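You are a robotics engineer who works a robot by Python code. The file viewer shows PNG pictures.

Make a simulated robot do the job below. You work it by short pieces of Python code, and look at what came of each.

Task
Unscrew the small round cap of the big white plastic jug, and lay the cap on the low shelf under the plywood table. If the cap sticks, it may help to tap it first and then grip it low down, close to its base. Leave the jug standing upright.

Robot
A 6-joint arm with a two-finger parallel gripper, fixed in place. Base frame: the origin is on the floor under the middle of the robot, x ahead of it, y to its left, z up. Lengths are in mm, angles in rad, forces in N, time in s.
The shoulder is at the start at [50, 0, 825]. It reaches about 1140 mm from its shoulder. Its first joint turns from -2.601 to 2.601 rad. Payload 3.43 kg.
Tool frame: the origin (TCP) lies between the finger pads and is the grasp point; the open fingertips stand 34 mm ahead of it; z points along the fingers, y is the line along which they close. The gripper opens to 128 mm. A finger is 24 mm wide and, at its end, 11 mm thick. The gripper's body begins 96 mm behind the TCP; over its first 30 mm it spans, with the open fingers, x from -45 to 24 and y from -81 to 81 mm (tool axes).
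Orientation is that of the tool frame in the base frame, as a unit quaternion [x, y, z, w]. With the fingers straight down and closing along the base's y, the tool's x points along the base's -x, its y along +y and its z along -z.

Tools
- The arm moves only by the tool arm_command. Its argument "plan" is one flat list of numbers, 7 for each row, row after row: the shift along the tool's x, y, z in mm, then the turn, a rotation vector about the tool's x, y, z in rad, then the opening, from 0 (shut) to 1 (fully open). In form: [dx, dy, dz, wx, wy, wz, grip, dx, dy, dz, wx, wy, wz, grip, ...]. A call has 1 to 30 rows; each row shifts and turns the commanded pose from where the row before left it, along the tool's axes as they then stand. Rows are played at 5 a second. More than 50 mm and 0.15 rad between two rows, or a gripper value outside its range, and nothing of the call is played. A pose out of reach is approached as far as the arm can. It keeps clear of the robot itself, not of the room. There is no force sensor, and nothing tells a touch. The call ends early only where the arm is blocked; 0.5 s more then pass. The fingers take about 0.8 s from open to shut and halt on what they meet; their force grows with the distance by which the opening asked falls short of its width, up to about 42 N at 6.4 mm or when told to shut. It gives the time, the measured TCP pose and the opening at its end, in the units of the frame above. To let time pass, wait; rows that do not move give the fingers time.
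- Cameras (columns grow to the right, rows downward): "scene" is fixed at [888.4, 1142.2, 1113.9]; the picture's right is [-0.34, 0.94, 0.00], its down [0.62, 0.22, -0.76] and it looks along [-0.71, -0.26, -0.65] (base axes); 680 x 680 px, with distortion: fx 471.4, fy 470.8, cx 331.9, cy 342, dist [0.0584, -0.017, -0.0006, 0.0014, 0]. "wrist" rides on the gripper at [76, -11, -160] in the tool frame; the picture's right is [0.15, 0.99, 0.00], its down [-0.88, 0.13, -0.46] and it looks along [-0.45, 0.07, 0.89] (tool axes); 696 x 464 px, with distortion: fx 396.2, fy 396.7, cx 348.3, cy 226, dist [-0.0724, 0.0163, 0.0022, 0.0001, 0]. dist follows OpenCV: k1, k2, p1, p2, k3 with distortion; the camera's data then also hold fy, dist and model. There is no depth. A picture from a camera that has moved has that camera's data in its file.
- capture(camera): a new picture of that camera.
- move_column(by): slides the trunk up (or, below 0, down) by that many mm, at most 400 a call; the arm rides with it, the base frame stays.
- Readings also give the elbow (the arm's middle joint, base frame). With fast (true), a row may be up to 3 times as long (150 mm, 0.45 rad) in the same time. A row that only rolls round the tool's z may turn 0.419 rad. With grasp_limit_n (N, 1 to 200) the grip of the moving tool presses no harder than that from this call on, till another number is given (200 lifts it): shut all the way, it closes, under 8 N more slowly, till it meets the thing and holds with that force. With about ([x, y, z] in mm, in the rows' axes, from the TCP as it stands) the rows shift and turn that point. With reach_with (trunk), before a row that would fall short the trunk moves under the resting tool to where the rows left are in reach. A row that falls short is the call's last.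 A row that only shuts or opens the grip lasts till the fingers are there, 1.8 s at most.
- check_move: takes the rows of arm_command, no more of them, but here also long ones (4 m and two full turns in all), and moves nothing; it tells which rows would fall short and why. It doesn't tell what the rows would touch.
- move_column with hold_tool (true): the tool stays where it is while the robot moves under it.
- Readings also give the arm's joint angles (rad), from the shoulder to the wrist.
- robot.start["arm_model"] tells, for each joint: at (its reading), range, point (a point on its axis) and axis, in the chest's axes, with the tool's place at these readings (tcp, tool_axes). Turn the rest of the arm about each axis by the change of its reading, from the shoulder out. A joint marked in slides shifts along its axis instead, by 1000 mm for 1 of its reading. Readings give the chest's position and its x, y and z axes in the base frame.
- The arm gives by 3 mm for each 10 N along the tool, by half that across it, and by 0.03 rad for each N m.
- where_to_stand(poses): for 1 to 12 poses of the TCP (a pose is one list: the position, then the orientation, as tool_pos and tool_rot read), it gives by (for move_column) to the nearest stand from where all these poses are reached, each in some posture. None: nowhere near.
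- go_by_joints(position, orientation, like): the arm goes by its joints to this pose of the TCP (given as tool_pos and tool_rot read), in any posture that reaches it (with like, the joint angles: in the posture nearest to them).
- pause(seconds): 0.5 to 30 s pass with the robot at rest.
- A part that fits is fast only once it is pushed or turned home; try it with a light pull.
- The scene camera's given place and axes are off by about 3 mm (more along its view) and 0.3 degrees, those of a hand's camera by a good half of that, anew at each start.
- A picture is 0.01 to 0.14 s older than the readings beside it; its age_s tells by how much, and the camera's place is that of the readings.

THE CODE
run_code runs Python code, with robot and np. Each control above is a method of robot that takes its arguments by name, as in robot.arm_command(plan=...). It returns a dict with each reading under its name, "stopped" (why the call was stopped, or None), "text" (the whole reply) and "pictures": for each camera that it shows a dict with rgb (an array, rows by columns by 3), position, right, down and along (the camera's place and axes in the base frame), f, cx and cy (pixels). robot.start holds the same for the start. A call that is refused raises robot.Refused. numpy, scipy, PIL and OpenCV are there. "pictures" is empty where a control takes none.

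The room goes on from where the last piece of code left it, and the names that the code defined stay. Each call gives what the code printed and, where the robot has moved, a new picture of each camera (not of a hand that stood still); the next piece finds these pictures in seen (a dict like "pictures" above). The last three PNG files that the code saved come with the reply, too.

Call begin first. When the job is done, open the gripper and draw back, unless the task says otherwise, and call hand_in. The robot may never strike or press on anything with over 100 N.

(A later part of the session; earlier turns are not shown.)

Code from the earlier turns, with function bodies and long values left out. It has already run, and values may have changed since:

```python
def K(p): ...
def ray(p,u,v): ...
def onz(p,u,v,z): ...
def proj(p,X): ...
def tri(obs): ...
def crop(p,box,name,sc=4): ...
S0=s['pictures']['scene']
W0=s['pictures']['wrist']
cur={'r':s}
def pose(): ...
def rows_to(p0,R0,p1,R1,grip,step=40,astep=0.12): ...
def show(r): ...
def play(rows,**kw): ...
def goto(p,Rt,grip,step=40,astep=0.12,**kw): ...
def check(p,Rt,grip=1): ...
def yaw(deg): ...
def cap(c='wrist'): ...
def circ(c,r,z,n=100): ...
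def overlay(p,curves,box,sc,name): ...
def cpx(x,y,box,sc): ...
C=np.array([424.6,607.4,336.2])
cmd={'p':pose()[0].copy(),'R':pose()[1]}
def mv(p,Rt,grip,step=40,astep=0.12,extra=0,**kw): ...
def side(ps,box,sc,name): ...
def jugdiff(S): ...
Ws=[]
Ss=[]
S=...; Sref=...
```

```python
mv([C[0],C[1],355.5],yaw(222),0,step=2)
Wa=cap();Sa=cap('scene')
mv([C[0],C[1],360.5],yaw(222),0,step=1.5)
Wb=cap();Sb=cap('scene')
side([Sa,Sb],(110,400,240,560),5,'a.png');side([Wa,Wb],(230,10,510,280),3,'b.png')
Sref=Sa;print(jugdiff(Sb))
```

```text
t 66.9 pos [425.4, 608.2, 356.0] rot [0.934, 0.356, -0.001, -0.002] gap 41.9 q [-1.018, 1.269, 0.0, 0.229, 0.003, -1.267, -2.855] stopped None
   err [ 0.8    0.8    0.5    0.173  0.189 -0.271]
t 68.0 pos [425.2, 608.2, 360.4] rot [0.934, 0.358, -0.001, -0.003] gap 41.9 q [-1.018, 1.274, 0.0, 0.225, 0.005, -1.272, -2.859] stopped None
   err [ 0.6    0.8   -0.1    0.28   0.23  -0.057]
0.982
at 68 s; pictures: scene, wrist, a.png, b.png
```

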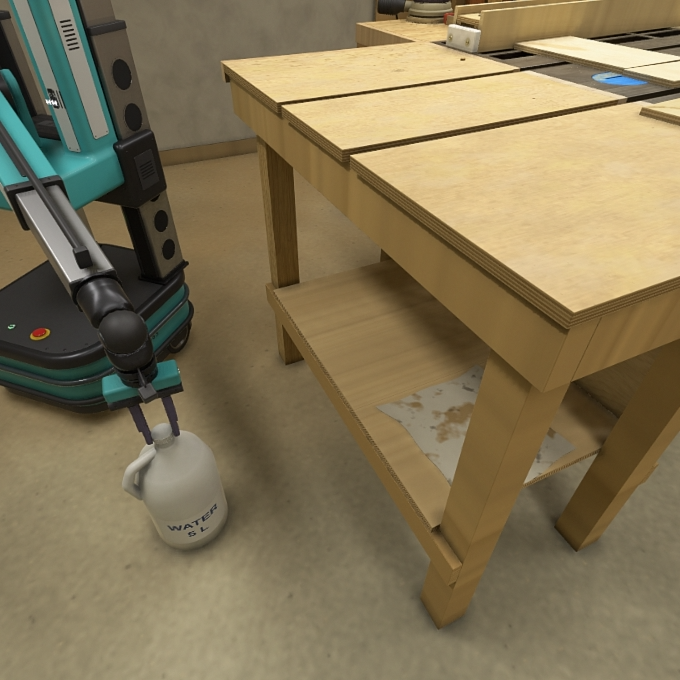

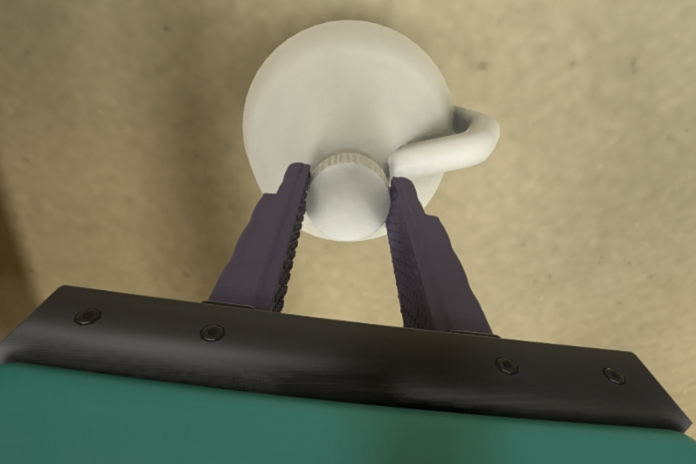

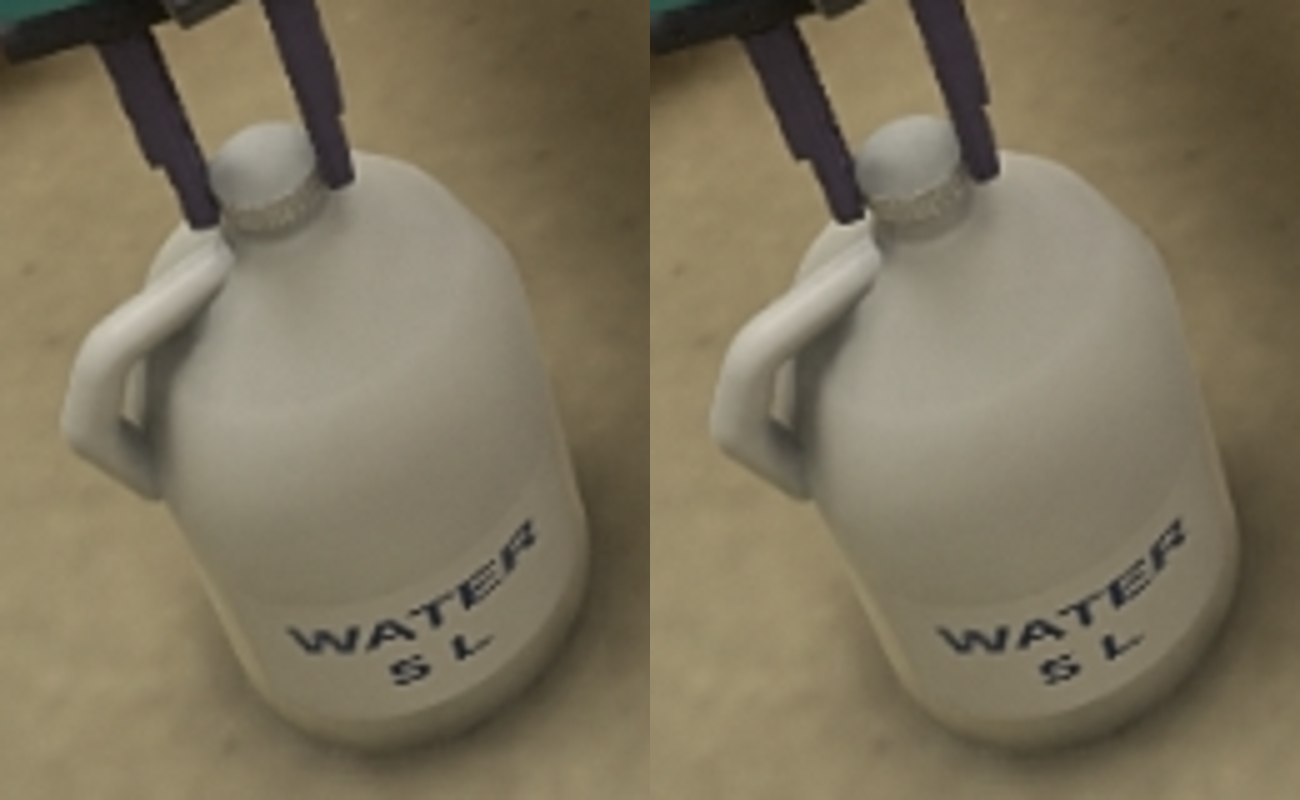

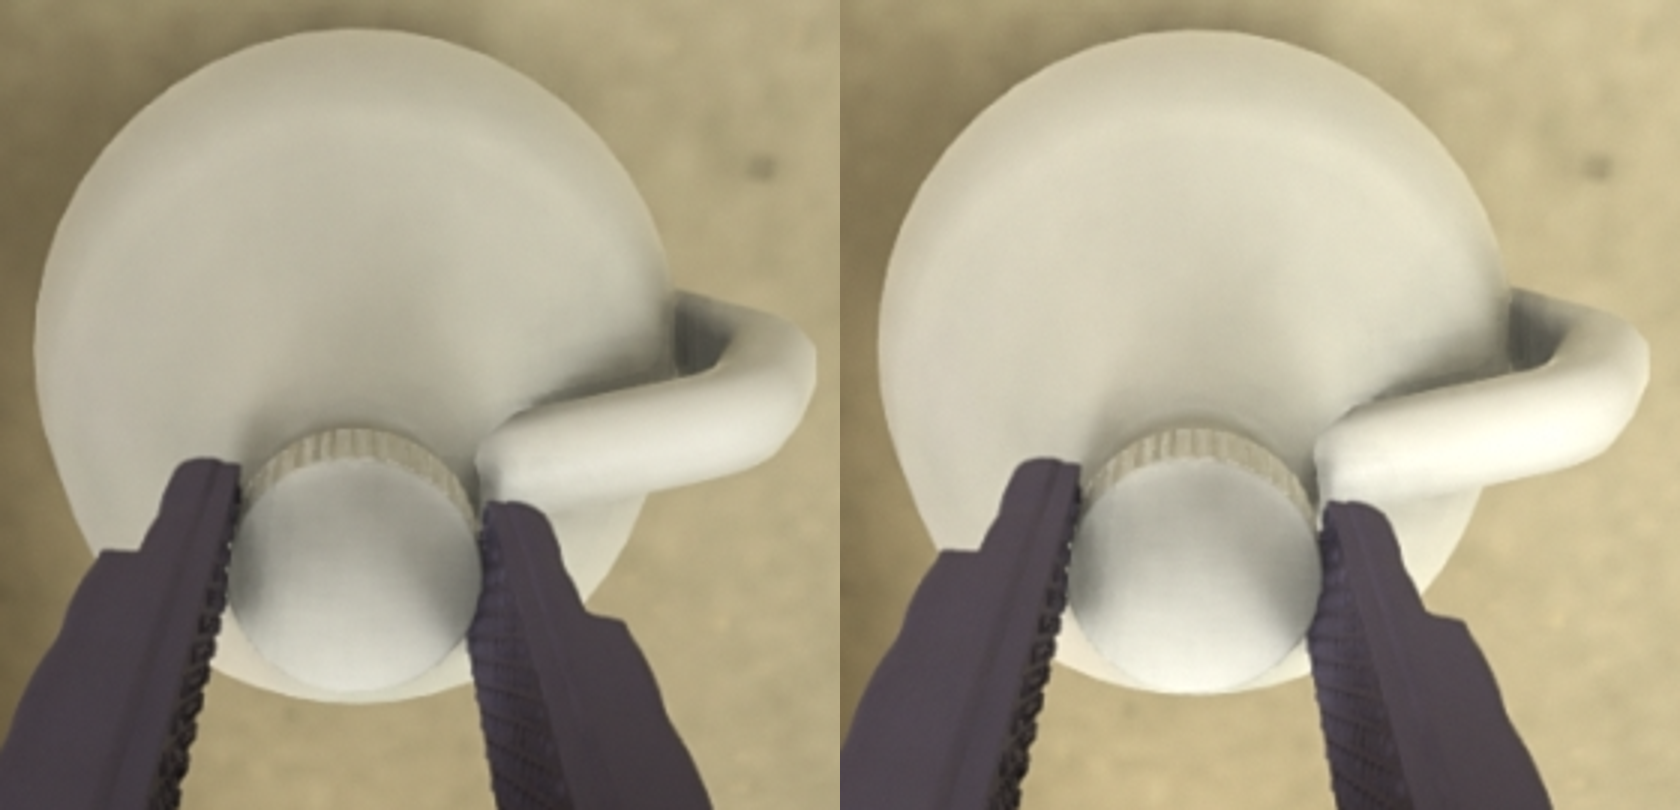

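```python
mv([C[0],C[1],378],yaw(222),0,step=3)
S=cap('scene');print(jugdiff(S))
if jugdiff(S)>0.9:
    mv([C[0],C[1],460],yaw(222),0,step=15)
S2=cap('scene');side([S,S2],(100,360,240,560),4,'a.png')
```

```text
t 69.5 pos [423.9, 606.0, 379.1] rot [0.934, 0.358, 0.0, -0.002] gap 42.0 q [-1.016, 1.297, 0.0, 0.22, 0.003, -1.295, -2.859] stopped None
   err [-0.7   -1.4    1.1    0.214  0.082 -0.057]
0.991
t 71.1 pos [423.5, 607.4, 461.3] rot [0.934, 0.358, 0.0, -0.002] gap 41.9 q [-1.018, 1.407, 0.0, 0.204, 0.003, -1.405, -2.857] stopped None
   err [-1.1    0.     1.3    0.214  0.082 -0.057]
at 71 s; pictures: scene, wrist, a.png
```

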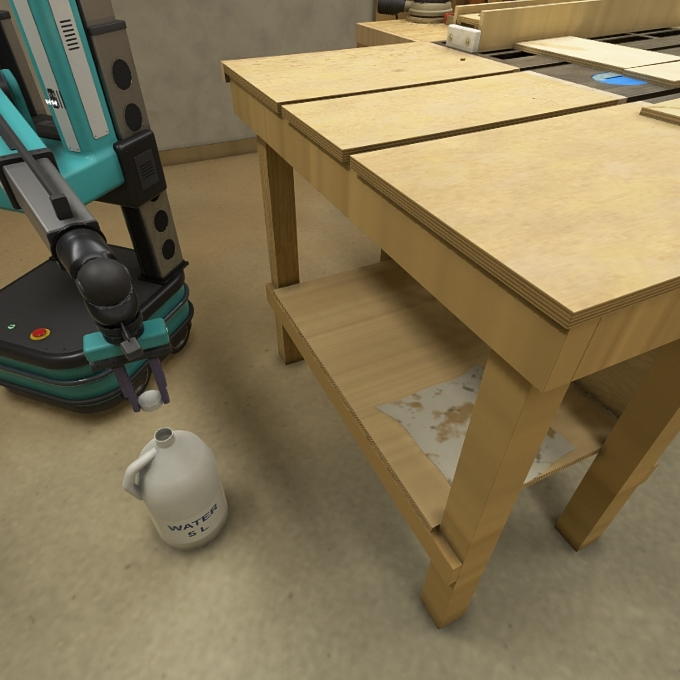

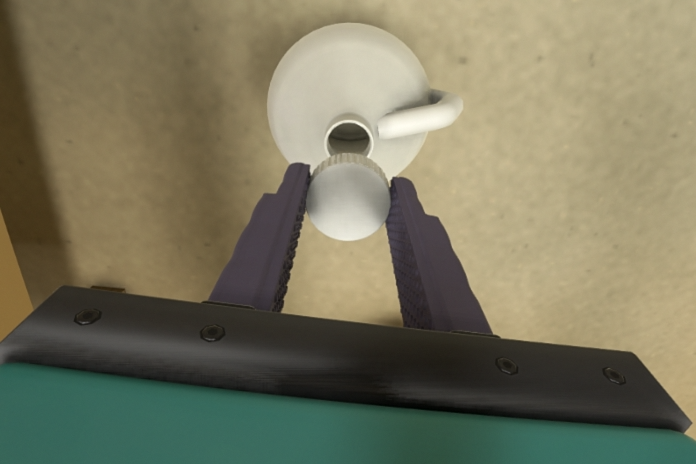

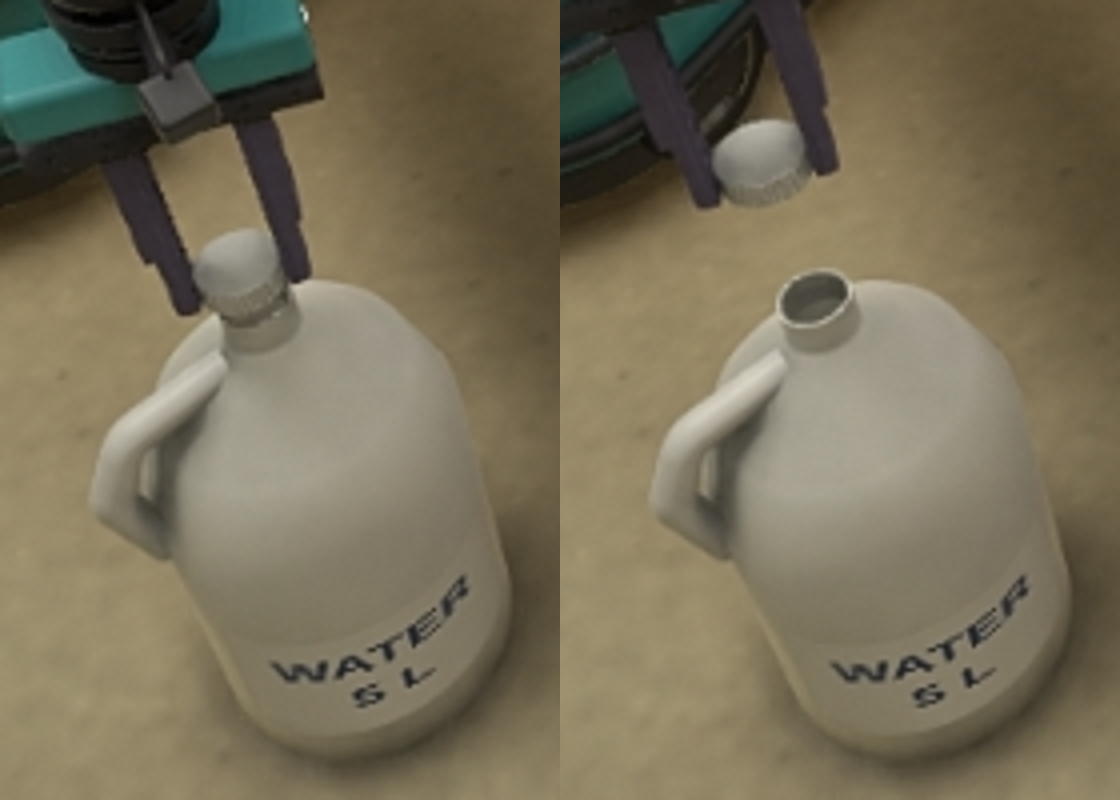

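```python
X,e=tri([(S0,376.5,406.5),(W0,626,260)]);print('paper corner',X,e)
zs=X[2]
for n,(u,v) in dict(front_far=(273,290),front_near=(432,530),back_far=(390,260),back_near=(618,418),paper2=(420,440),paper3=(478,367),paper4=(574,448)).items(): print(n,onz(S0,u,v,zs))
for u,v in ((437,0),(500,130),(560,240),(610,320)): print('W0 edge',onz(W0,u,v,zs))
# heights along the near leg's outer vertical edge
L=onz(S0,440,628.5,0)
def height_at(p,u,v,xy):
    o,d=ray(p,u,v);t=((xy[:2]-o[:2])@d[:2])/(d[:2]@d[:2]);Y=o+t*d;return Y,np.linalg.norm(Y[:2]-xy[:2])
print(L,height_at(S0,530,385,L),height_at(S0,460,567,L))
L2=onz(S0,286,364,0);print(L2,height_at(S0,264,140,L2))
for z in (740,760,780): print('apron bottom',z,onz(S0,544,391,z),onz(S0,235,113,z))
for z in (840,860,880): print('top',z,onz(S0,574,313,z),onz(S0,222,61,z))
crop(S0,(200,40,420,380),'a.png',3)
```

```text
paper corner [197.664 998.221 319.621] [0.1, 0.1]
front_far [-136.574  588.028  319.621]
front_near [ 439.026 1165.949  319.621]
back_far [-417.09   869.627  319.621]
back_near [  51.887 1488.268  319.621]
paper2 [ 255.029 1107.328  319.621]
paper3 [  -7.522 1193.463  319.621]
paper4 [ 167.422 1400.405  319.621]
W0 edge [-63.077 664.024 319.621]
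W0 edge [ 54.743 766.88  319.621]
W0 edge [181.64  892.171 319.621]
W0 edge [ 300.525 1023.774  319.621]
[ 464.975 1229.559    0.   ] (array([ 463.982, 1224.437,  728.769]), np.float64(5.2170794113970205)) (array([ 463.983, 1224.442,  276.718]), np.float64(5.2121296834391115))
[-160.559  596.809    0.   ] (array([-158.454,  592.799,  735.95 ]), np.float64(4.529460131109957))
apron bottom 740 [ 480.616 1236.207  740.   ] [-312.081  432.991  740.   ]
apron bottom 760 [ 502.429 1231.178  760.   ] [-247.867  470.926  760.   ]
apron bottom 780 [ 524.241 1226.15   780.   ] [-183.653  508.862  780.   ]
top 840 [ 474.397 1234.674  840.   ] [-393.577  365.793  840.   ]
top 860 [ 504.627 1227.921  860.   ] [-299.968  422.486  860.   ]
top 880 [ 534.857 1221.169  880.   ] [-206.359  479.178  880.   ]
at 71 s; pictures: a.png
```

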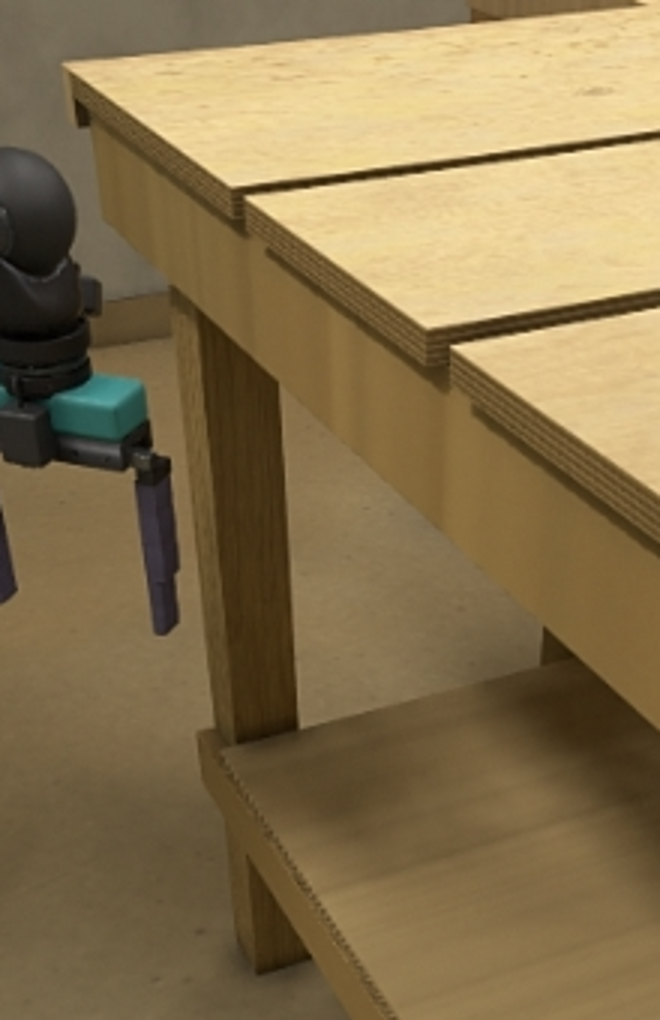

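```python
mv([120,620,460],yaw(135),0,step=25,astep=0.11)
mv([90,640,400],yaw(135),0,step=20)
r=robot.move_column(by=-240,hold_tool=True);cur['r']=r;print(r['text'])
```

```text
t 74.4 pos [120.2, 618.4, 458.8] rot [0.924, -0.383, 0.001, 0.0] gap 41.9 q [-1.459, 1.381, 0.0, 0.115, 0.0, -1.382, -0.899] stopped None
   err [ 0.2   -1.6   -1.2   -0.044 -0.106 -0.028]
t 75.6 pos [90.3, 639.4, 399.8] rot [0.924, -0.382, 0.001, 0.0] gap 41.9 q [-1.51, 1.297, 0.0, 0.145, -0.002, -1.299, -0.848] stopped None
   err [ 0.3   -0.6   -0.2   -0.044 -0.106  0.078]
t: 80.0
tool_pos: [88.8, 637.2, 400.4]
tool_rot: [0.924, -0.382, 0.0, 0.0]
finger_gap: 41.9
joint angles: [-1.51, 1.665, 0.0, 0.122, 0.0, -1.667, -0.85]
elbow: [84.7, 539.4, 639.0]
trunk travel left (down, up): [-60.0, 650.0]
chest position: [-1.0, 0.5, 584.5]
chest axes: [[1.0, 0.0, 0.0002], [0.0, 1.0, -0.0001], [-0.0002, 0.0001, 1.0]]
at 80 s; pictures: scene, wrist
```

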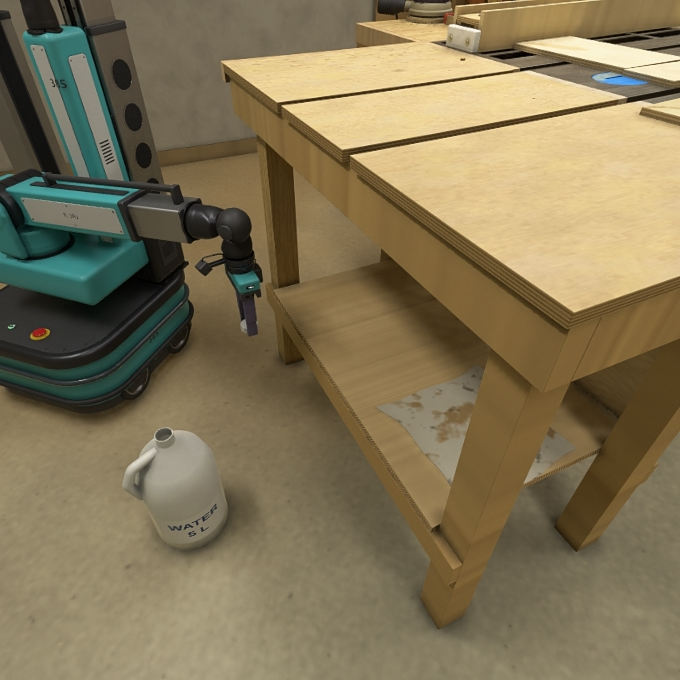

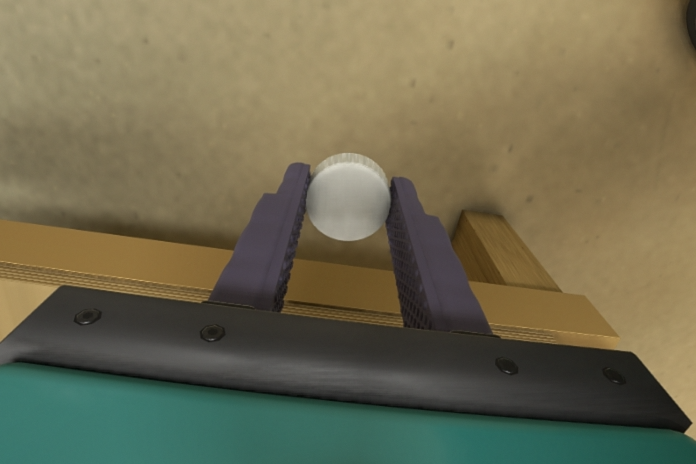

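```python
W3=seen['wrist'];S3=seen['scene']
crop(W3,(0,210,120,320),'a.png',7);crop(W3,(440,190,660,360),'b.png',4);crop(S3,(120,150,320,350),'c.png',4)
# arm top: bracket on the forearm and the wrist ball, in the arm's vertical plane
a=np.array([49,0.5,0]);b=np.array([88.8,637.2,0]);n=np.cross(b-a,[0,0,1]);n/=np.linalg.norm(n)
for nm,(u,v) in dict(bracket=(177,184),ball=(233,208),rod=(48,176)).items():
    o,d=ray(S3,u,v);print(nm,o+d*((a-o)@n)/(d@n))
```

```text
bracket [ 80.471 503.958 708.976]
ball [ 88.735 636.165 681.297]
rod [ 56.554 121.344 661.075]
at 80 s; pictures: a.png, b.png, c.png
```

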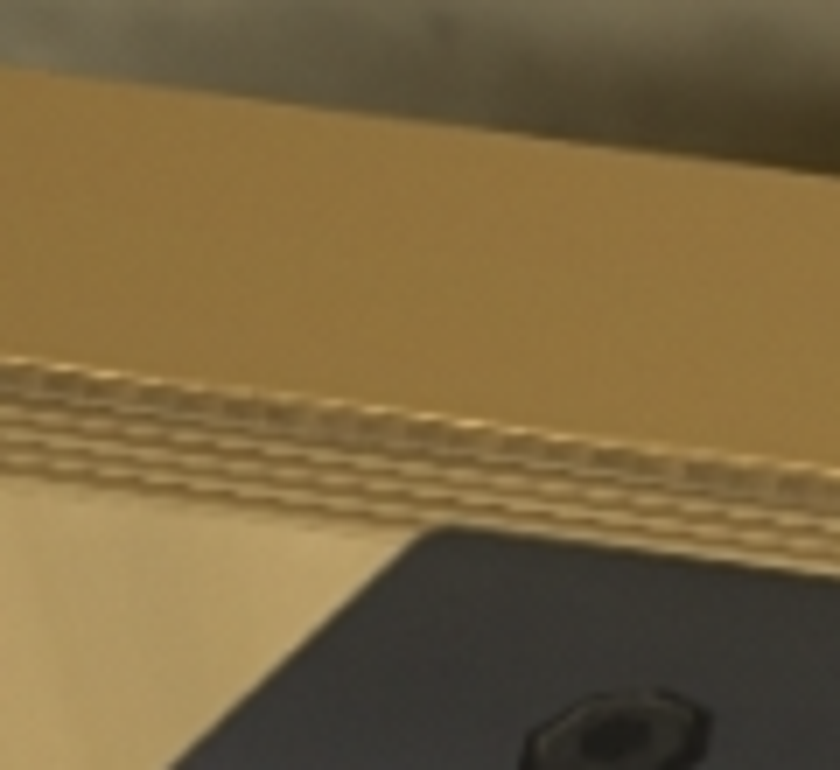

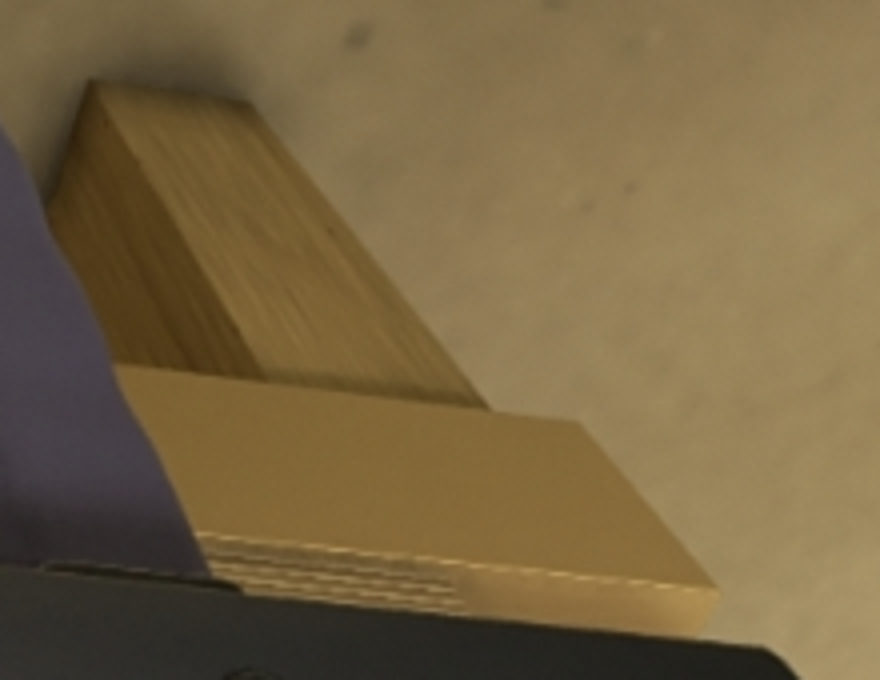

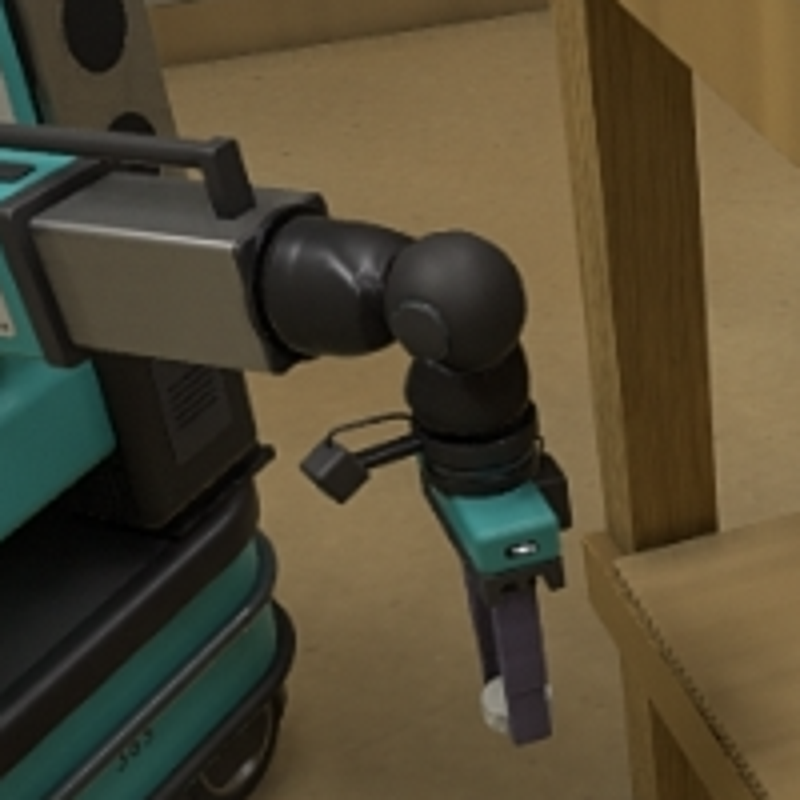

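```python
def plane(p,a,b):
    o,d1=ray(p,*a);_,d2=ray(p,*b);n=np.cross(d1,d2);return o,n/np.linalg.norm(n)
crop(W0,(420,0,640,330),'a.png',3)
for nm,(o,n) in dict(scene=plane(S0,(273.5,290),(432,529)),W0=plane(W0,(441,0),(612,316))).items():
    for u,v in ((1,278.2),(50,285)):
        oo,d=ray(W3,u,v);print(nm,oo+d*((o-oo)@n)/(d@n))
check([20,875,385],yaw(135),0)
print(proj(S3,[[20,875,320]]))
```

```text
scene [175.861 900.329 324.729]
scene [148.947 873.02  325.24 ]
W0 [176.403 907.342 319.365]
W0 [148.87  879.871 319.501]
every row is in reach
[[348.796 344.515]]
at 80 s; pictures: scene, wrist, a.png
```

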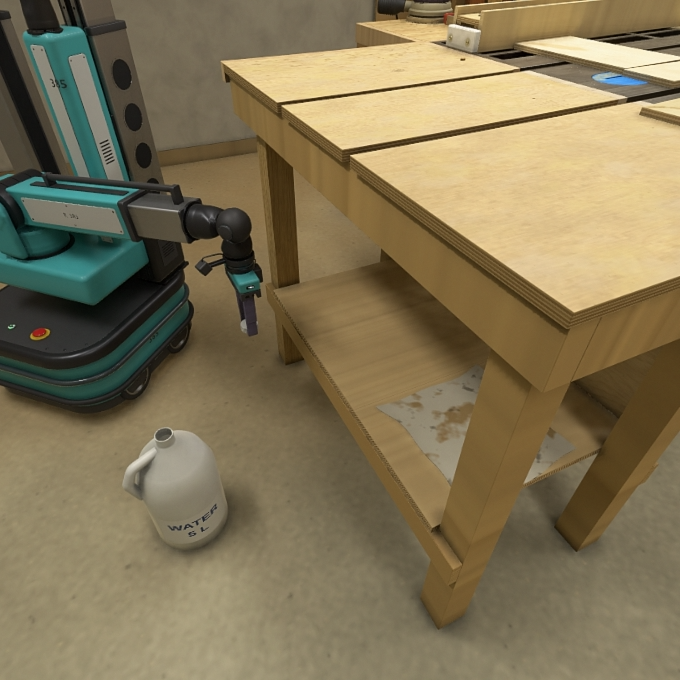

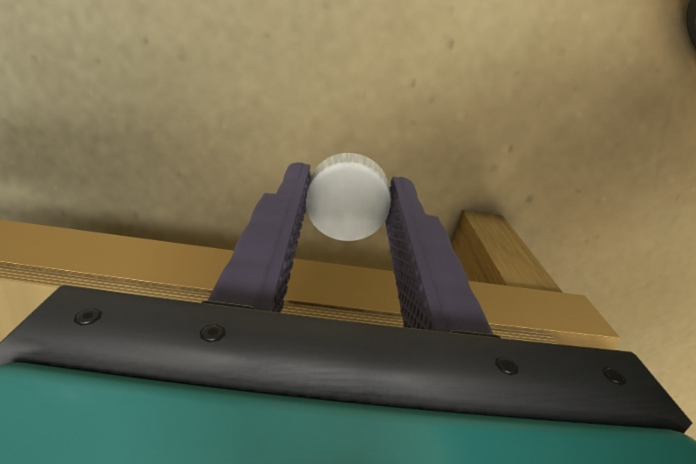

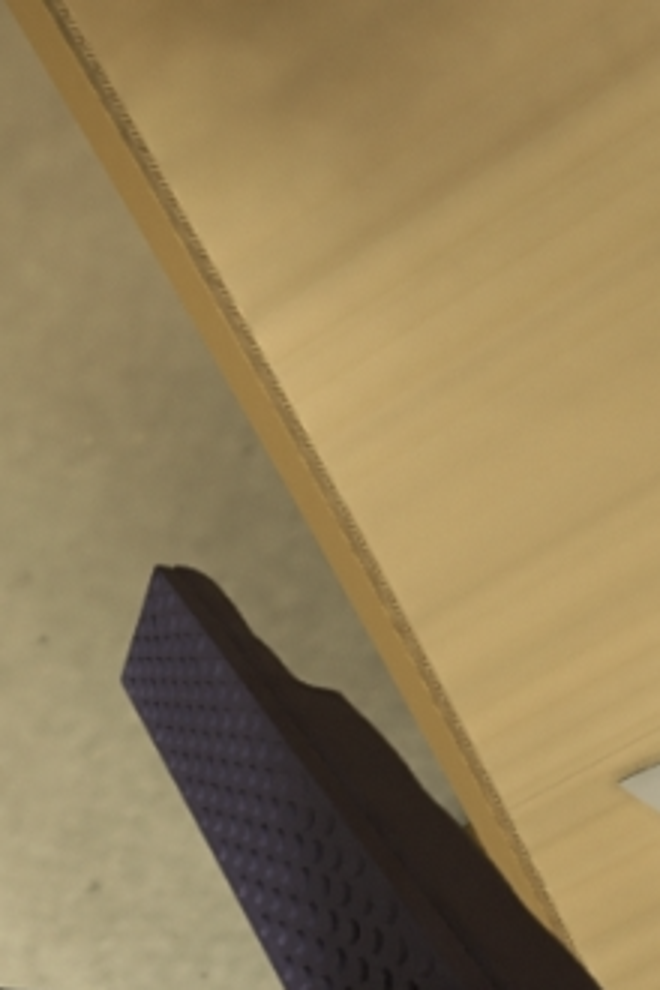

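```python
cmd['p']=pose()[0].copy()
mv([50,775,385],yaw(135),0,step=15)
```

```text
t 82.4 pos [51.2, 777.1, 385.2] rot [0.924, -0.382, 0.001, 0.0] gap 41.9 q [-1.571, 1.63, 0.0, 0.258, 0.0, -1.632, -0.787] stopped None
   err [ 1.2    2.1    0.2   -0.044 -0.106  0.078]
at 82 s; pictures: scene, wrist
```

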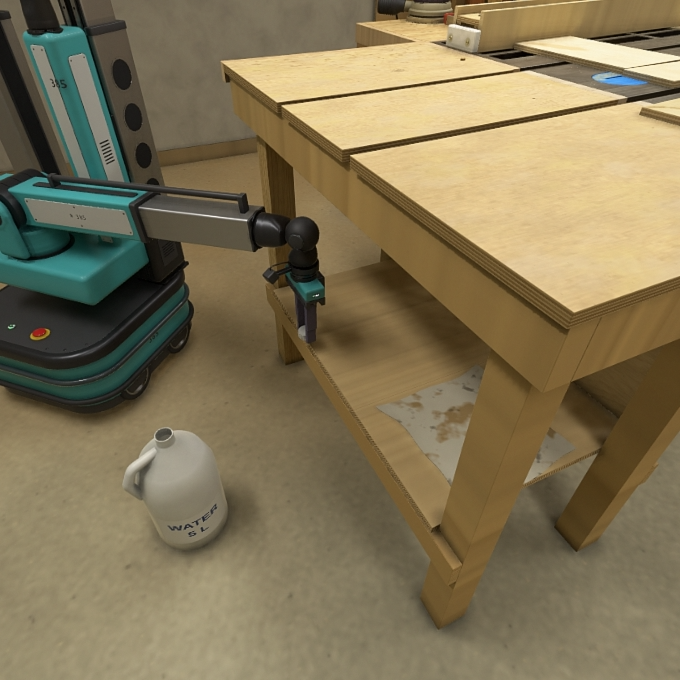

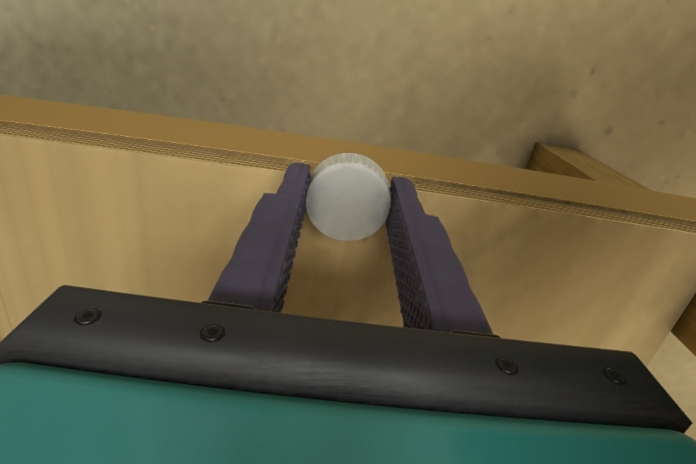

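```python
W4=seen['wrist']
o,n=plane(W4,(2,134.5),(690,231))
for u,v in ((1,278.2),(50,285)):
    oo,d=ray(W3,u,v);print(oo+d*((o-oo)@n)/(d@n))
mv([20,875,380],yaw(135),0,step=12)
```

```text
[177.223 917.959 311.243]
[148.764 889.306 311.597]
t 84.6 pos [18.8, 876.1, 378.0] rot [0.924, -0.382, 0.001, 0.0] gap 41.9 q [-1.606, 1.614, 0.0, 0.358, 0.0, -1.618, -0.752] stopped None
   err [-1.2    1.1   -2.    -0.044 -0.106  0.078]
at 85 s; pictures: scene, wrist
```

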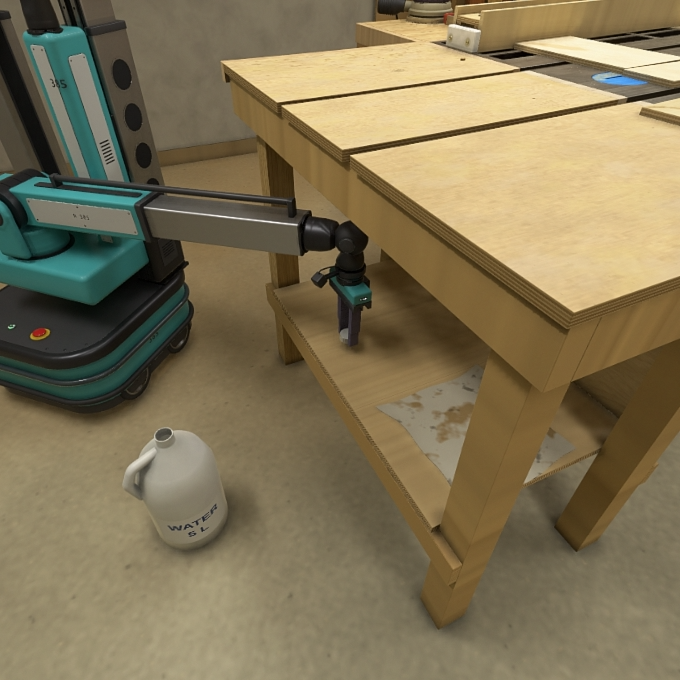

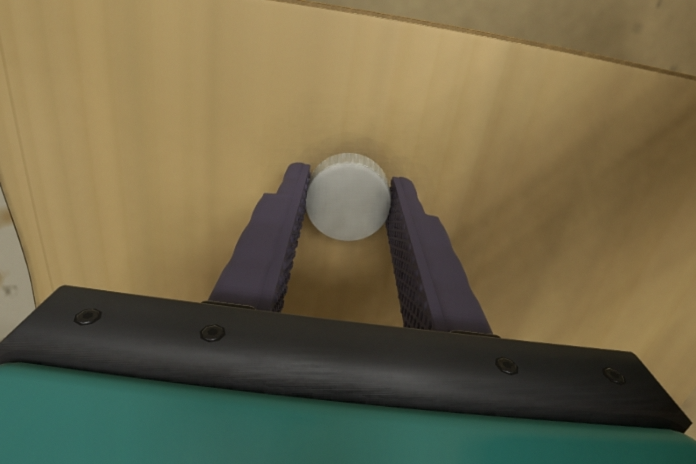

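```python
res=[]
mv([20,875,364],yaw(135),0,step=5)
for z in np.arange(361,338,-2.0):
    r=mv([20,875,z],yaw(135),0,step=3,extra=1)
    if res[-1][2]>2.3 or r['stopped']: break
```

```text
t 85.8 pos [20.3, 876.8, 363.0] rot [0.924, -0.382, 0.0, 0.0] gap 41.9 q [-1.606, 1.599, 0.0, 0.358, 0.0, -1.599, -0.754] stopped None
   err [ 0.3    1.8   -1.    -0.    -0.     0.078]
t 86.2 pos [19.6, 875.6, 358.1] rot [0.924, -0.382, 0.0, 0.0] gap 41.9 q [-1.604, 1.593, 0.0, 0.356, 0.0, -1.595, -0.754] stopped None
   err [-0.4    0.6   -2.9   -0.    -0.     0.078]
t 86.7 pos [19.7, 874.5, 356.4] rot [0.924, -0.382, 0.0, 0.0] gap 41.9 q [-1.606, 1.592, 0.0, 0.356, 0.0, -1.593, -0.754] stopped None
   err [-0.3   -0.5   -2.6   -0.    -0.     0.078]
t 87.3 pos [20.9, 875.8, 355.7] rot [0.924, -0.382, 0.001, 0.0] gap 41.9 q [-1.606, 1.59, 0.0, 0.356, 0.0, -1.59, -0.754] stopped None
   err [ 0.9    0.8   -1.3   -0.044 -0.106  0.078]
t 87.8 pos [21.1, 875.2, 353.9] rot [0.924, -0.382, 0.001, 0.0] gap 41.9 q [-1.606, 1.588, 0.0, 0.356, 0.0, -1.588, -0.754] stopped None
   err [ 1.1    0.2   -1.1   -0.044 -0.106  0.078]
t 88.3 pos [20.6, 875.5, 353.0] rot [0.924, -0.382, 0.0, 0.0] gap 41.9 q [-1.606, 1.587, 0.0, 0.356, 0.0, -1.587, -0.754] stopped None
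   err [ 0.6    0.5    0.    -0.    -0.     0.078]
t 88.8 pos [20.6, 875.5, 352.9] rot [0.924, -0.382, 0.0, 0.0] gap 41.9 q [-1.606, 1.585, 0.0, 0.356, 0.0, -1.585, -0.754] stopped None
   err [ 0.6    0.5    1.9   -0.    -0.     0.078]
t 89.3 pos [20.6, 875.5, 352.9] rot [0.924, -0.382, 0.0, 0.0] gap 41.9 q [-1.606, 1.585, 0.0, 0.356, 0.0, -1.585, -0.754] stopped None
   err [ 0.6    0.5    3.9   -0.    -0.     0.078]
at 89 s; pictures: scene, wrist
```

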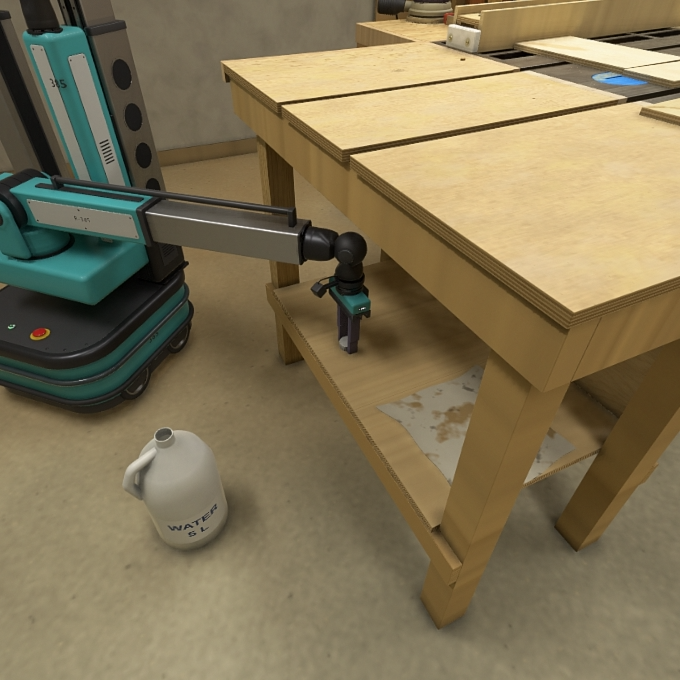

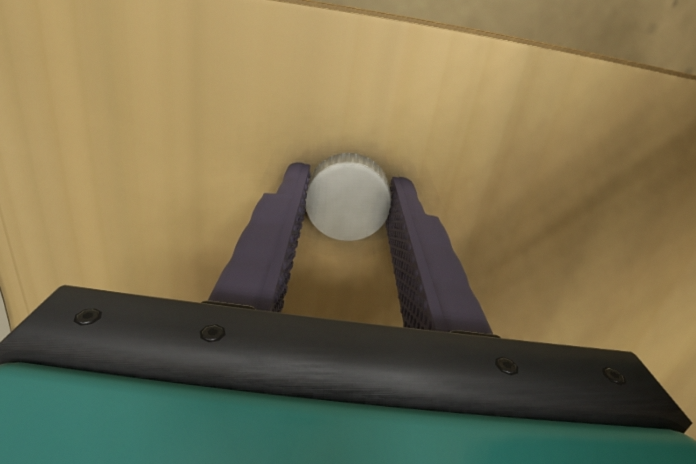

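```python
mv([20,875,355],yaw(135),0,step=3,extra=1)
mv([20,875,355],yaw(135),0.37)
mv([20,875,355],yaw(135),0.65)
mv([20,875,392],yaw(135),0.65,step=8)
```

```text
t 90.0 pos [20.5, 875.6, 353.5] rot [0.924, -0.382, 0.0, 0.0] gap 41.9 q [-1.606, 1.587, 0.0, 0.356, 0.0, -1.588, -0.754] stopped None
   err [ 0.5    0.6   -1.5   -0.    -0.     0.078]
t 90.8 pos [19.8, 875.4, 353.5] rot [0.924, -0.382, 0.001, 0.0] gap 47.9 q [-1.606, 1.588, 0.0, 0.356, 0.0, -1.588, -0.754] stopped None
   err [-0.2    0.4   -1.5   -0.044 -0.106  0.078]
t 91.6 pos [19.7, 875.5, 353.3] rot [0.924, -0.382, 0.001, 0.0] gap 82.9 q [-1.606, 1.588, 0.0, 0.356, 0.0, -1.588, -0.752] stopped None
   err [-0.3    0.5   -1.7   -0.044 -0.106  0.078]
t 93.0 pos [19.6, 876.2, 390.8] rot [0.924, -0.382, 0.001, 0.0] gap 82.9 q [-1.606, 1.63, 0.0, 0.358, 0.0, -1.63, -0.752] stopped None
   err [-0.4    1.2   -1.2   -0.044 -0.106  0.078]
at 93 s; pictures: scene, wrist
```

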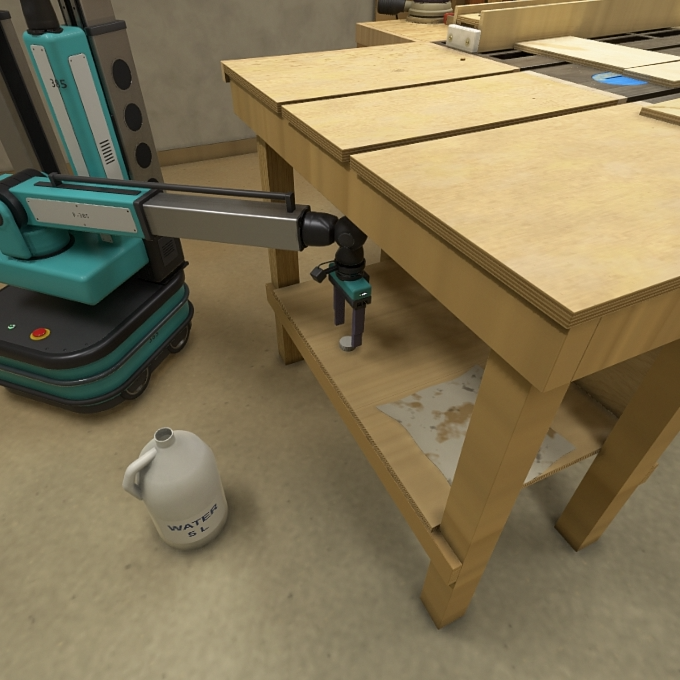

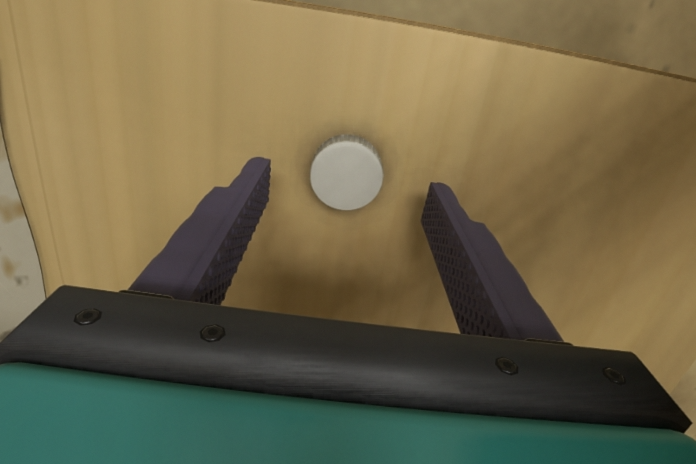

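```python
mv([50,775,392],yaw(135),0.65,step=15)
mv([100,600,400],yaw(135),1,step=20)
mv([100,590,470],yaw(135),1,step=20)
robot.pause(seconds=2)
Sf=cap('scene')
side([S0,Sf],(110,400,240,560),5,'a.png');side([S0,Sf],(260,270,500,490),3,'b.png')
```

```text
t 94.9 pos [50.1, 775.7, 390.0] rot [0.924, -0.382, 0.0, 0.0] gap 82.9 q [-1.569, 1.637, 0.0, 0.258, 0.0, -1.637, -0.789] stopped None
   err [ 0.1    0.7   -2.    -0.    -0.     0.078]
t 97.4 pos [101.5, 601.4, 397.7] rot [0.925, -0.381, 0.001, -0.001] gap 128.1 q [-1.487, 1.669, 0.0, 0.086, 0.0, -1.667, -0.873] stopped None
   err [ 1.5    1.4   -2.3    0.062 -0.15   0.227]
t 98.6 pos [101.1, 592.0, 468.9] rot [0.925, -0.381, 0.001, -0.001] gap 128.1 q [-1.485, 1.787, 0.0, 0.087, -0.002, -1.785, -0.874] stopped None
   err [ 1.1    2.    -1.1    0.062 -0.15   0.227]
at 101 s; pictures: scene, wrist, a.png, b.png
```

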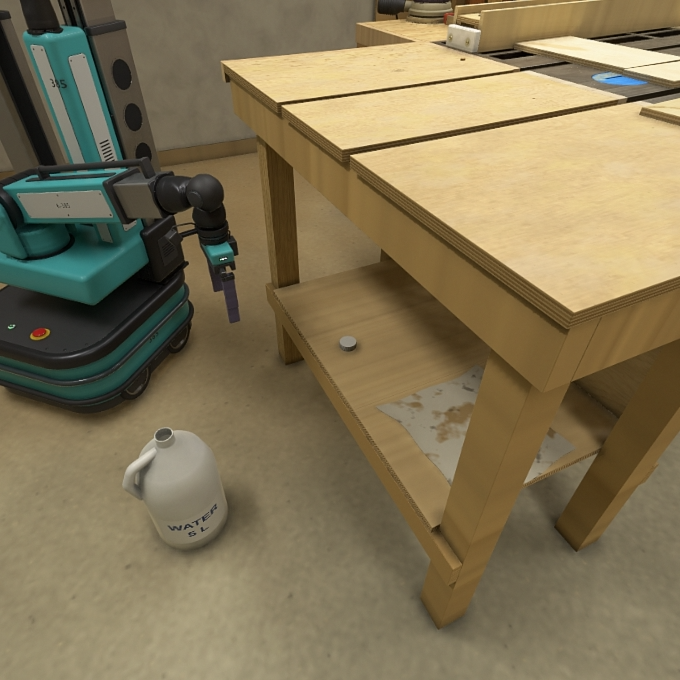

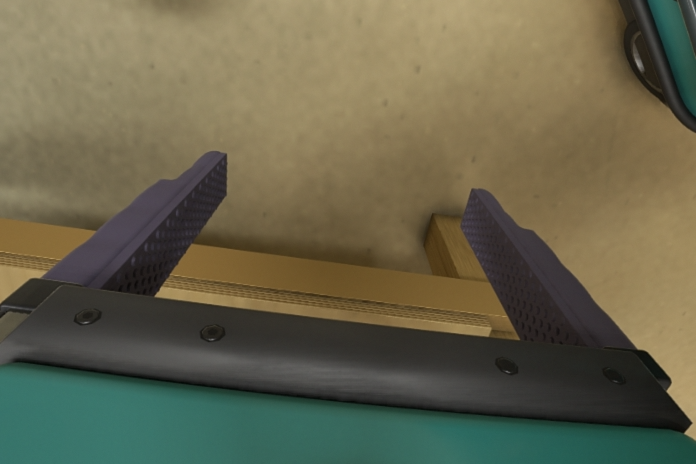

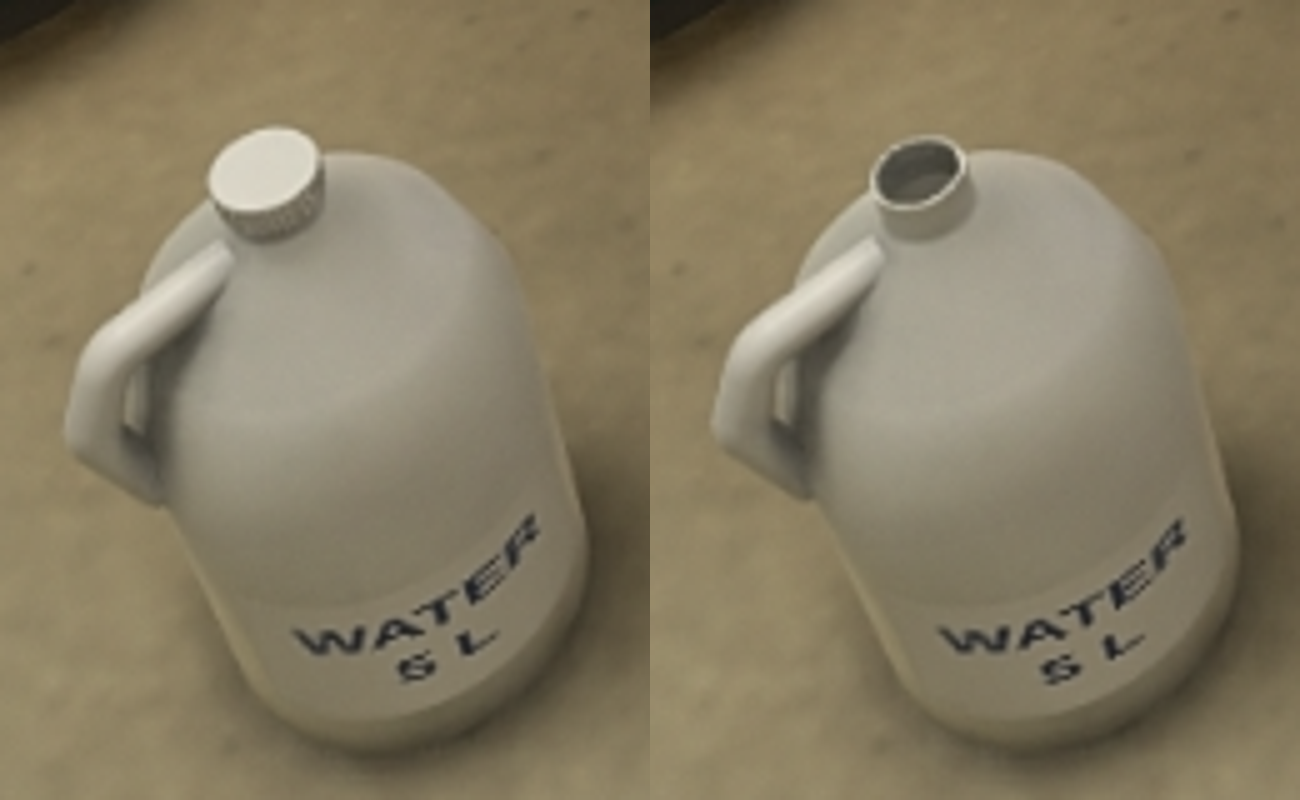

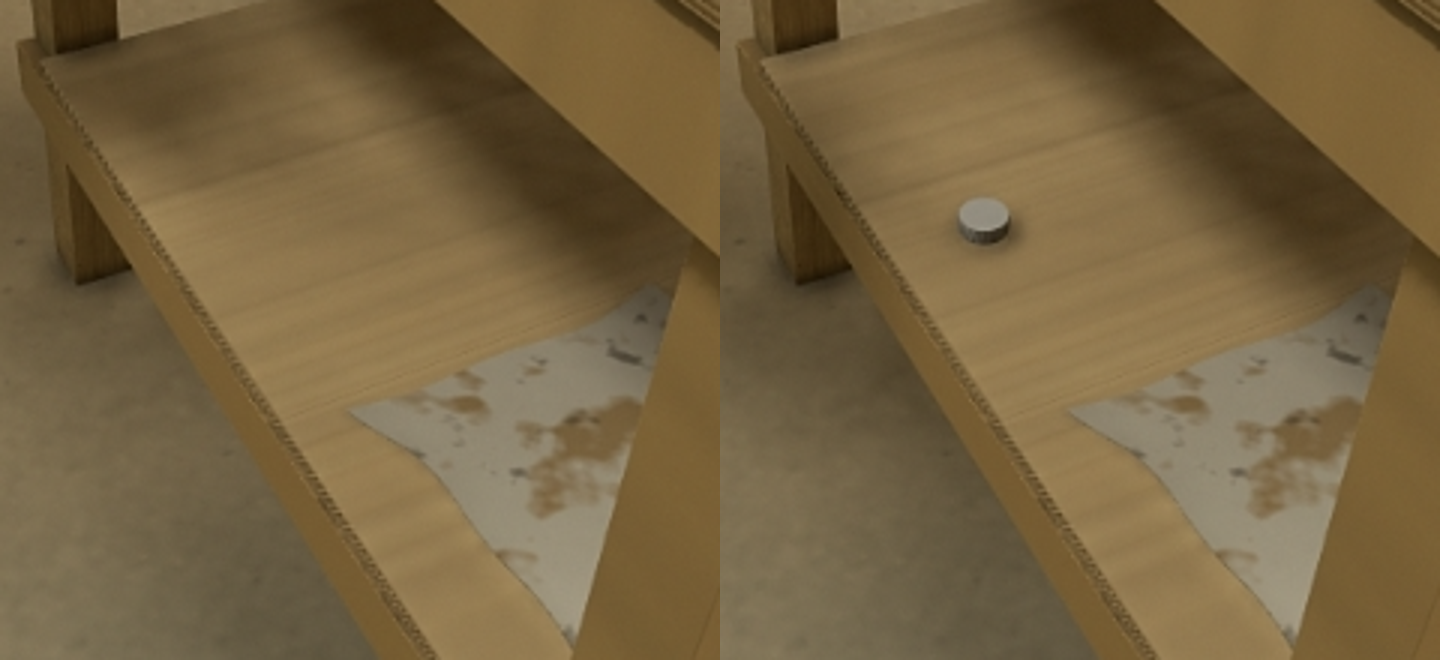

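Request:
hand_in()

```text
Handed in.
```

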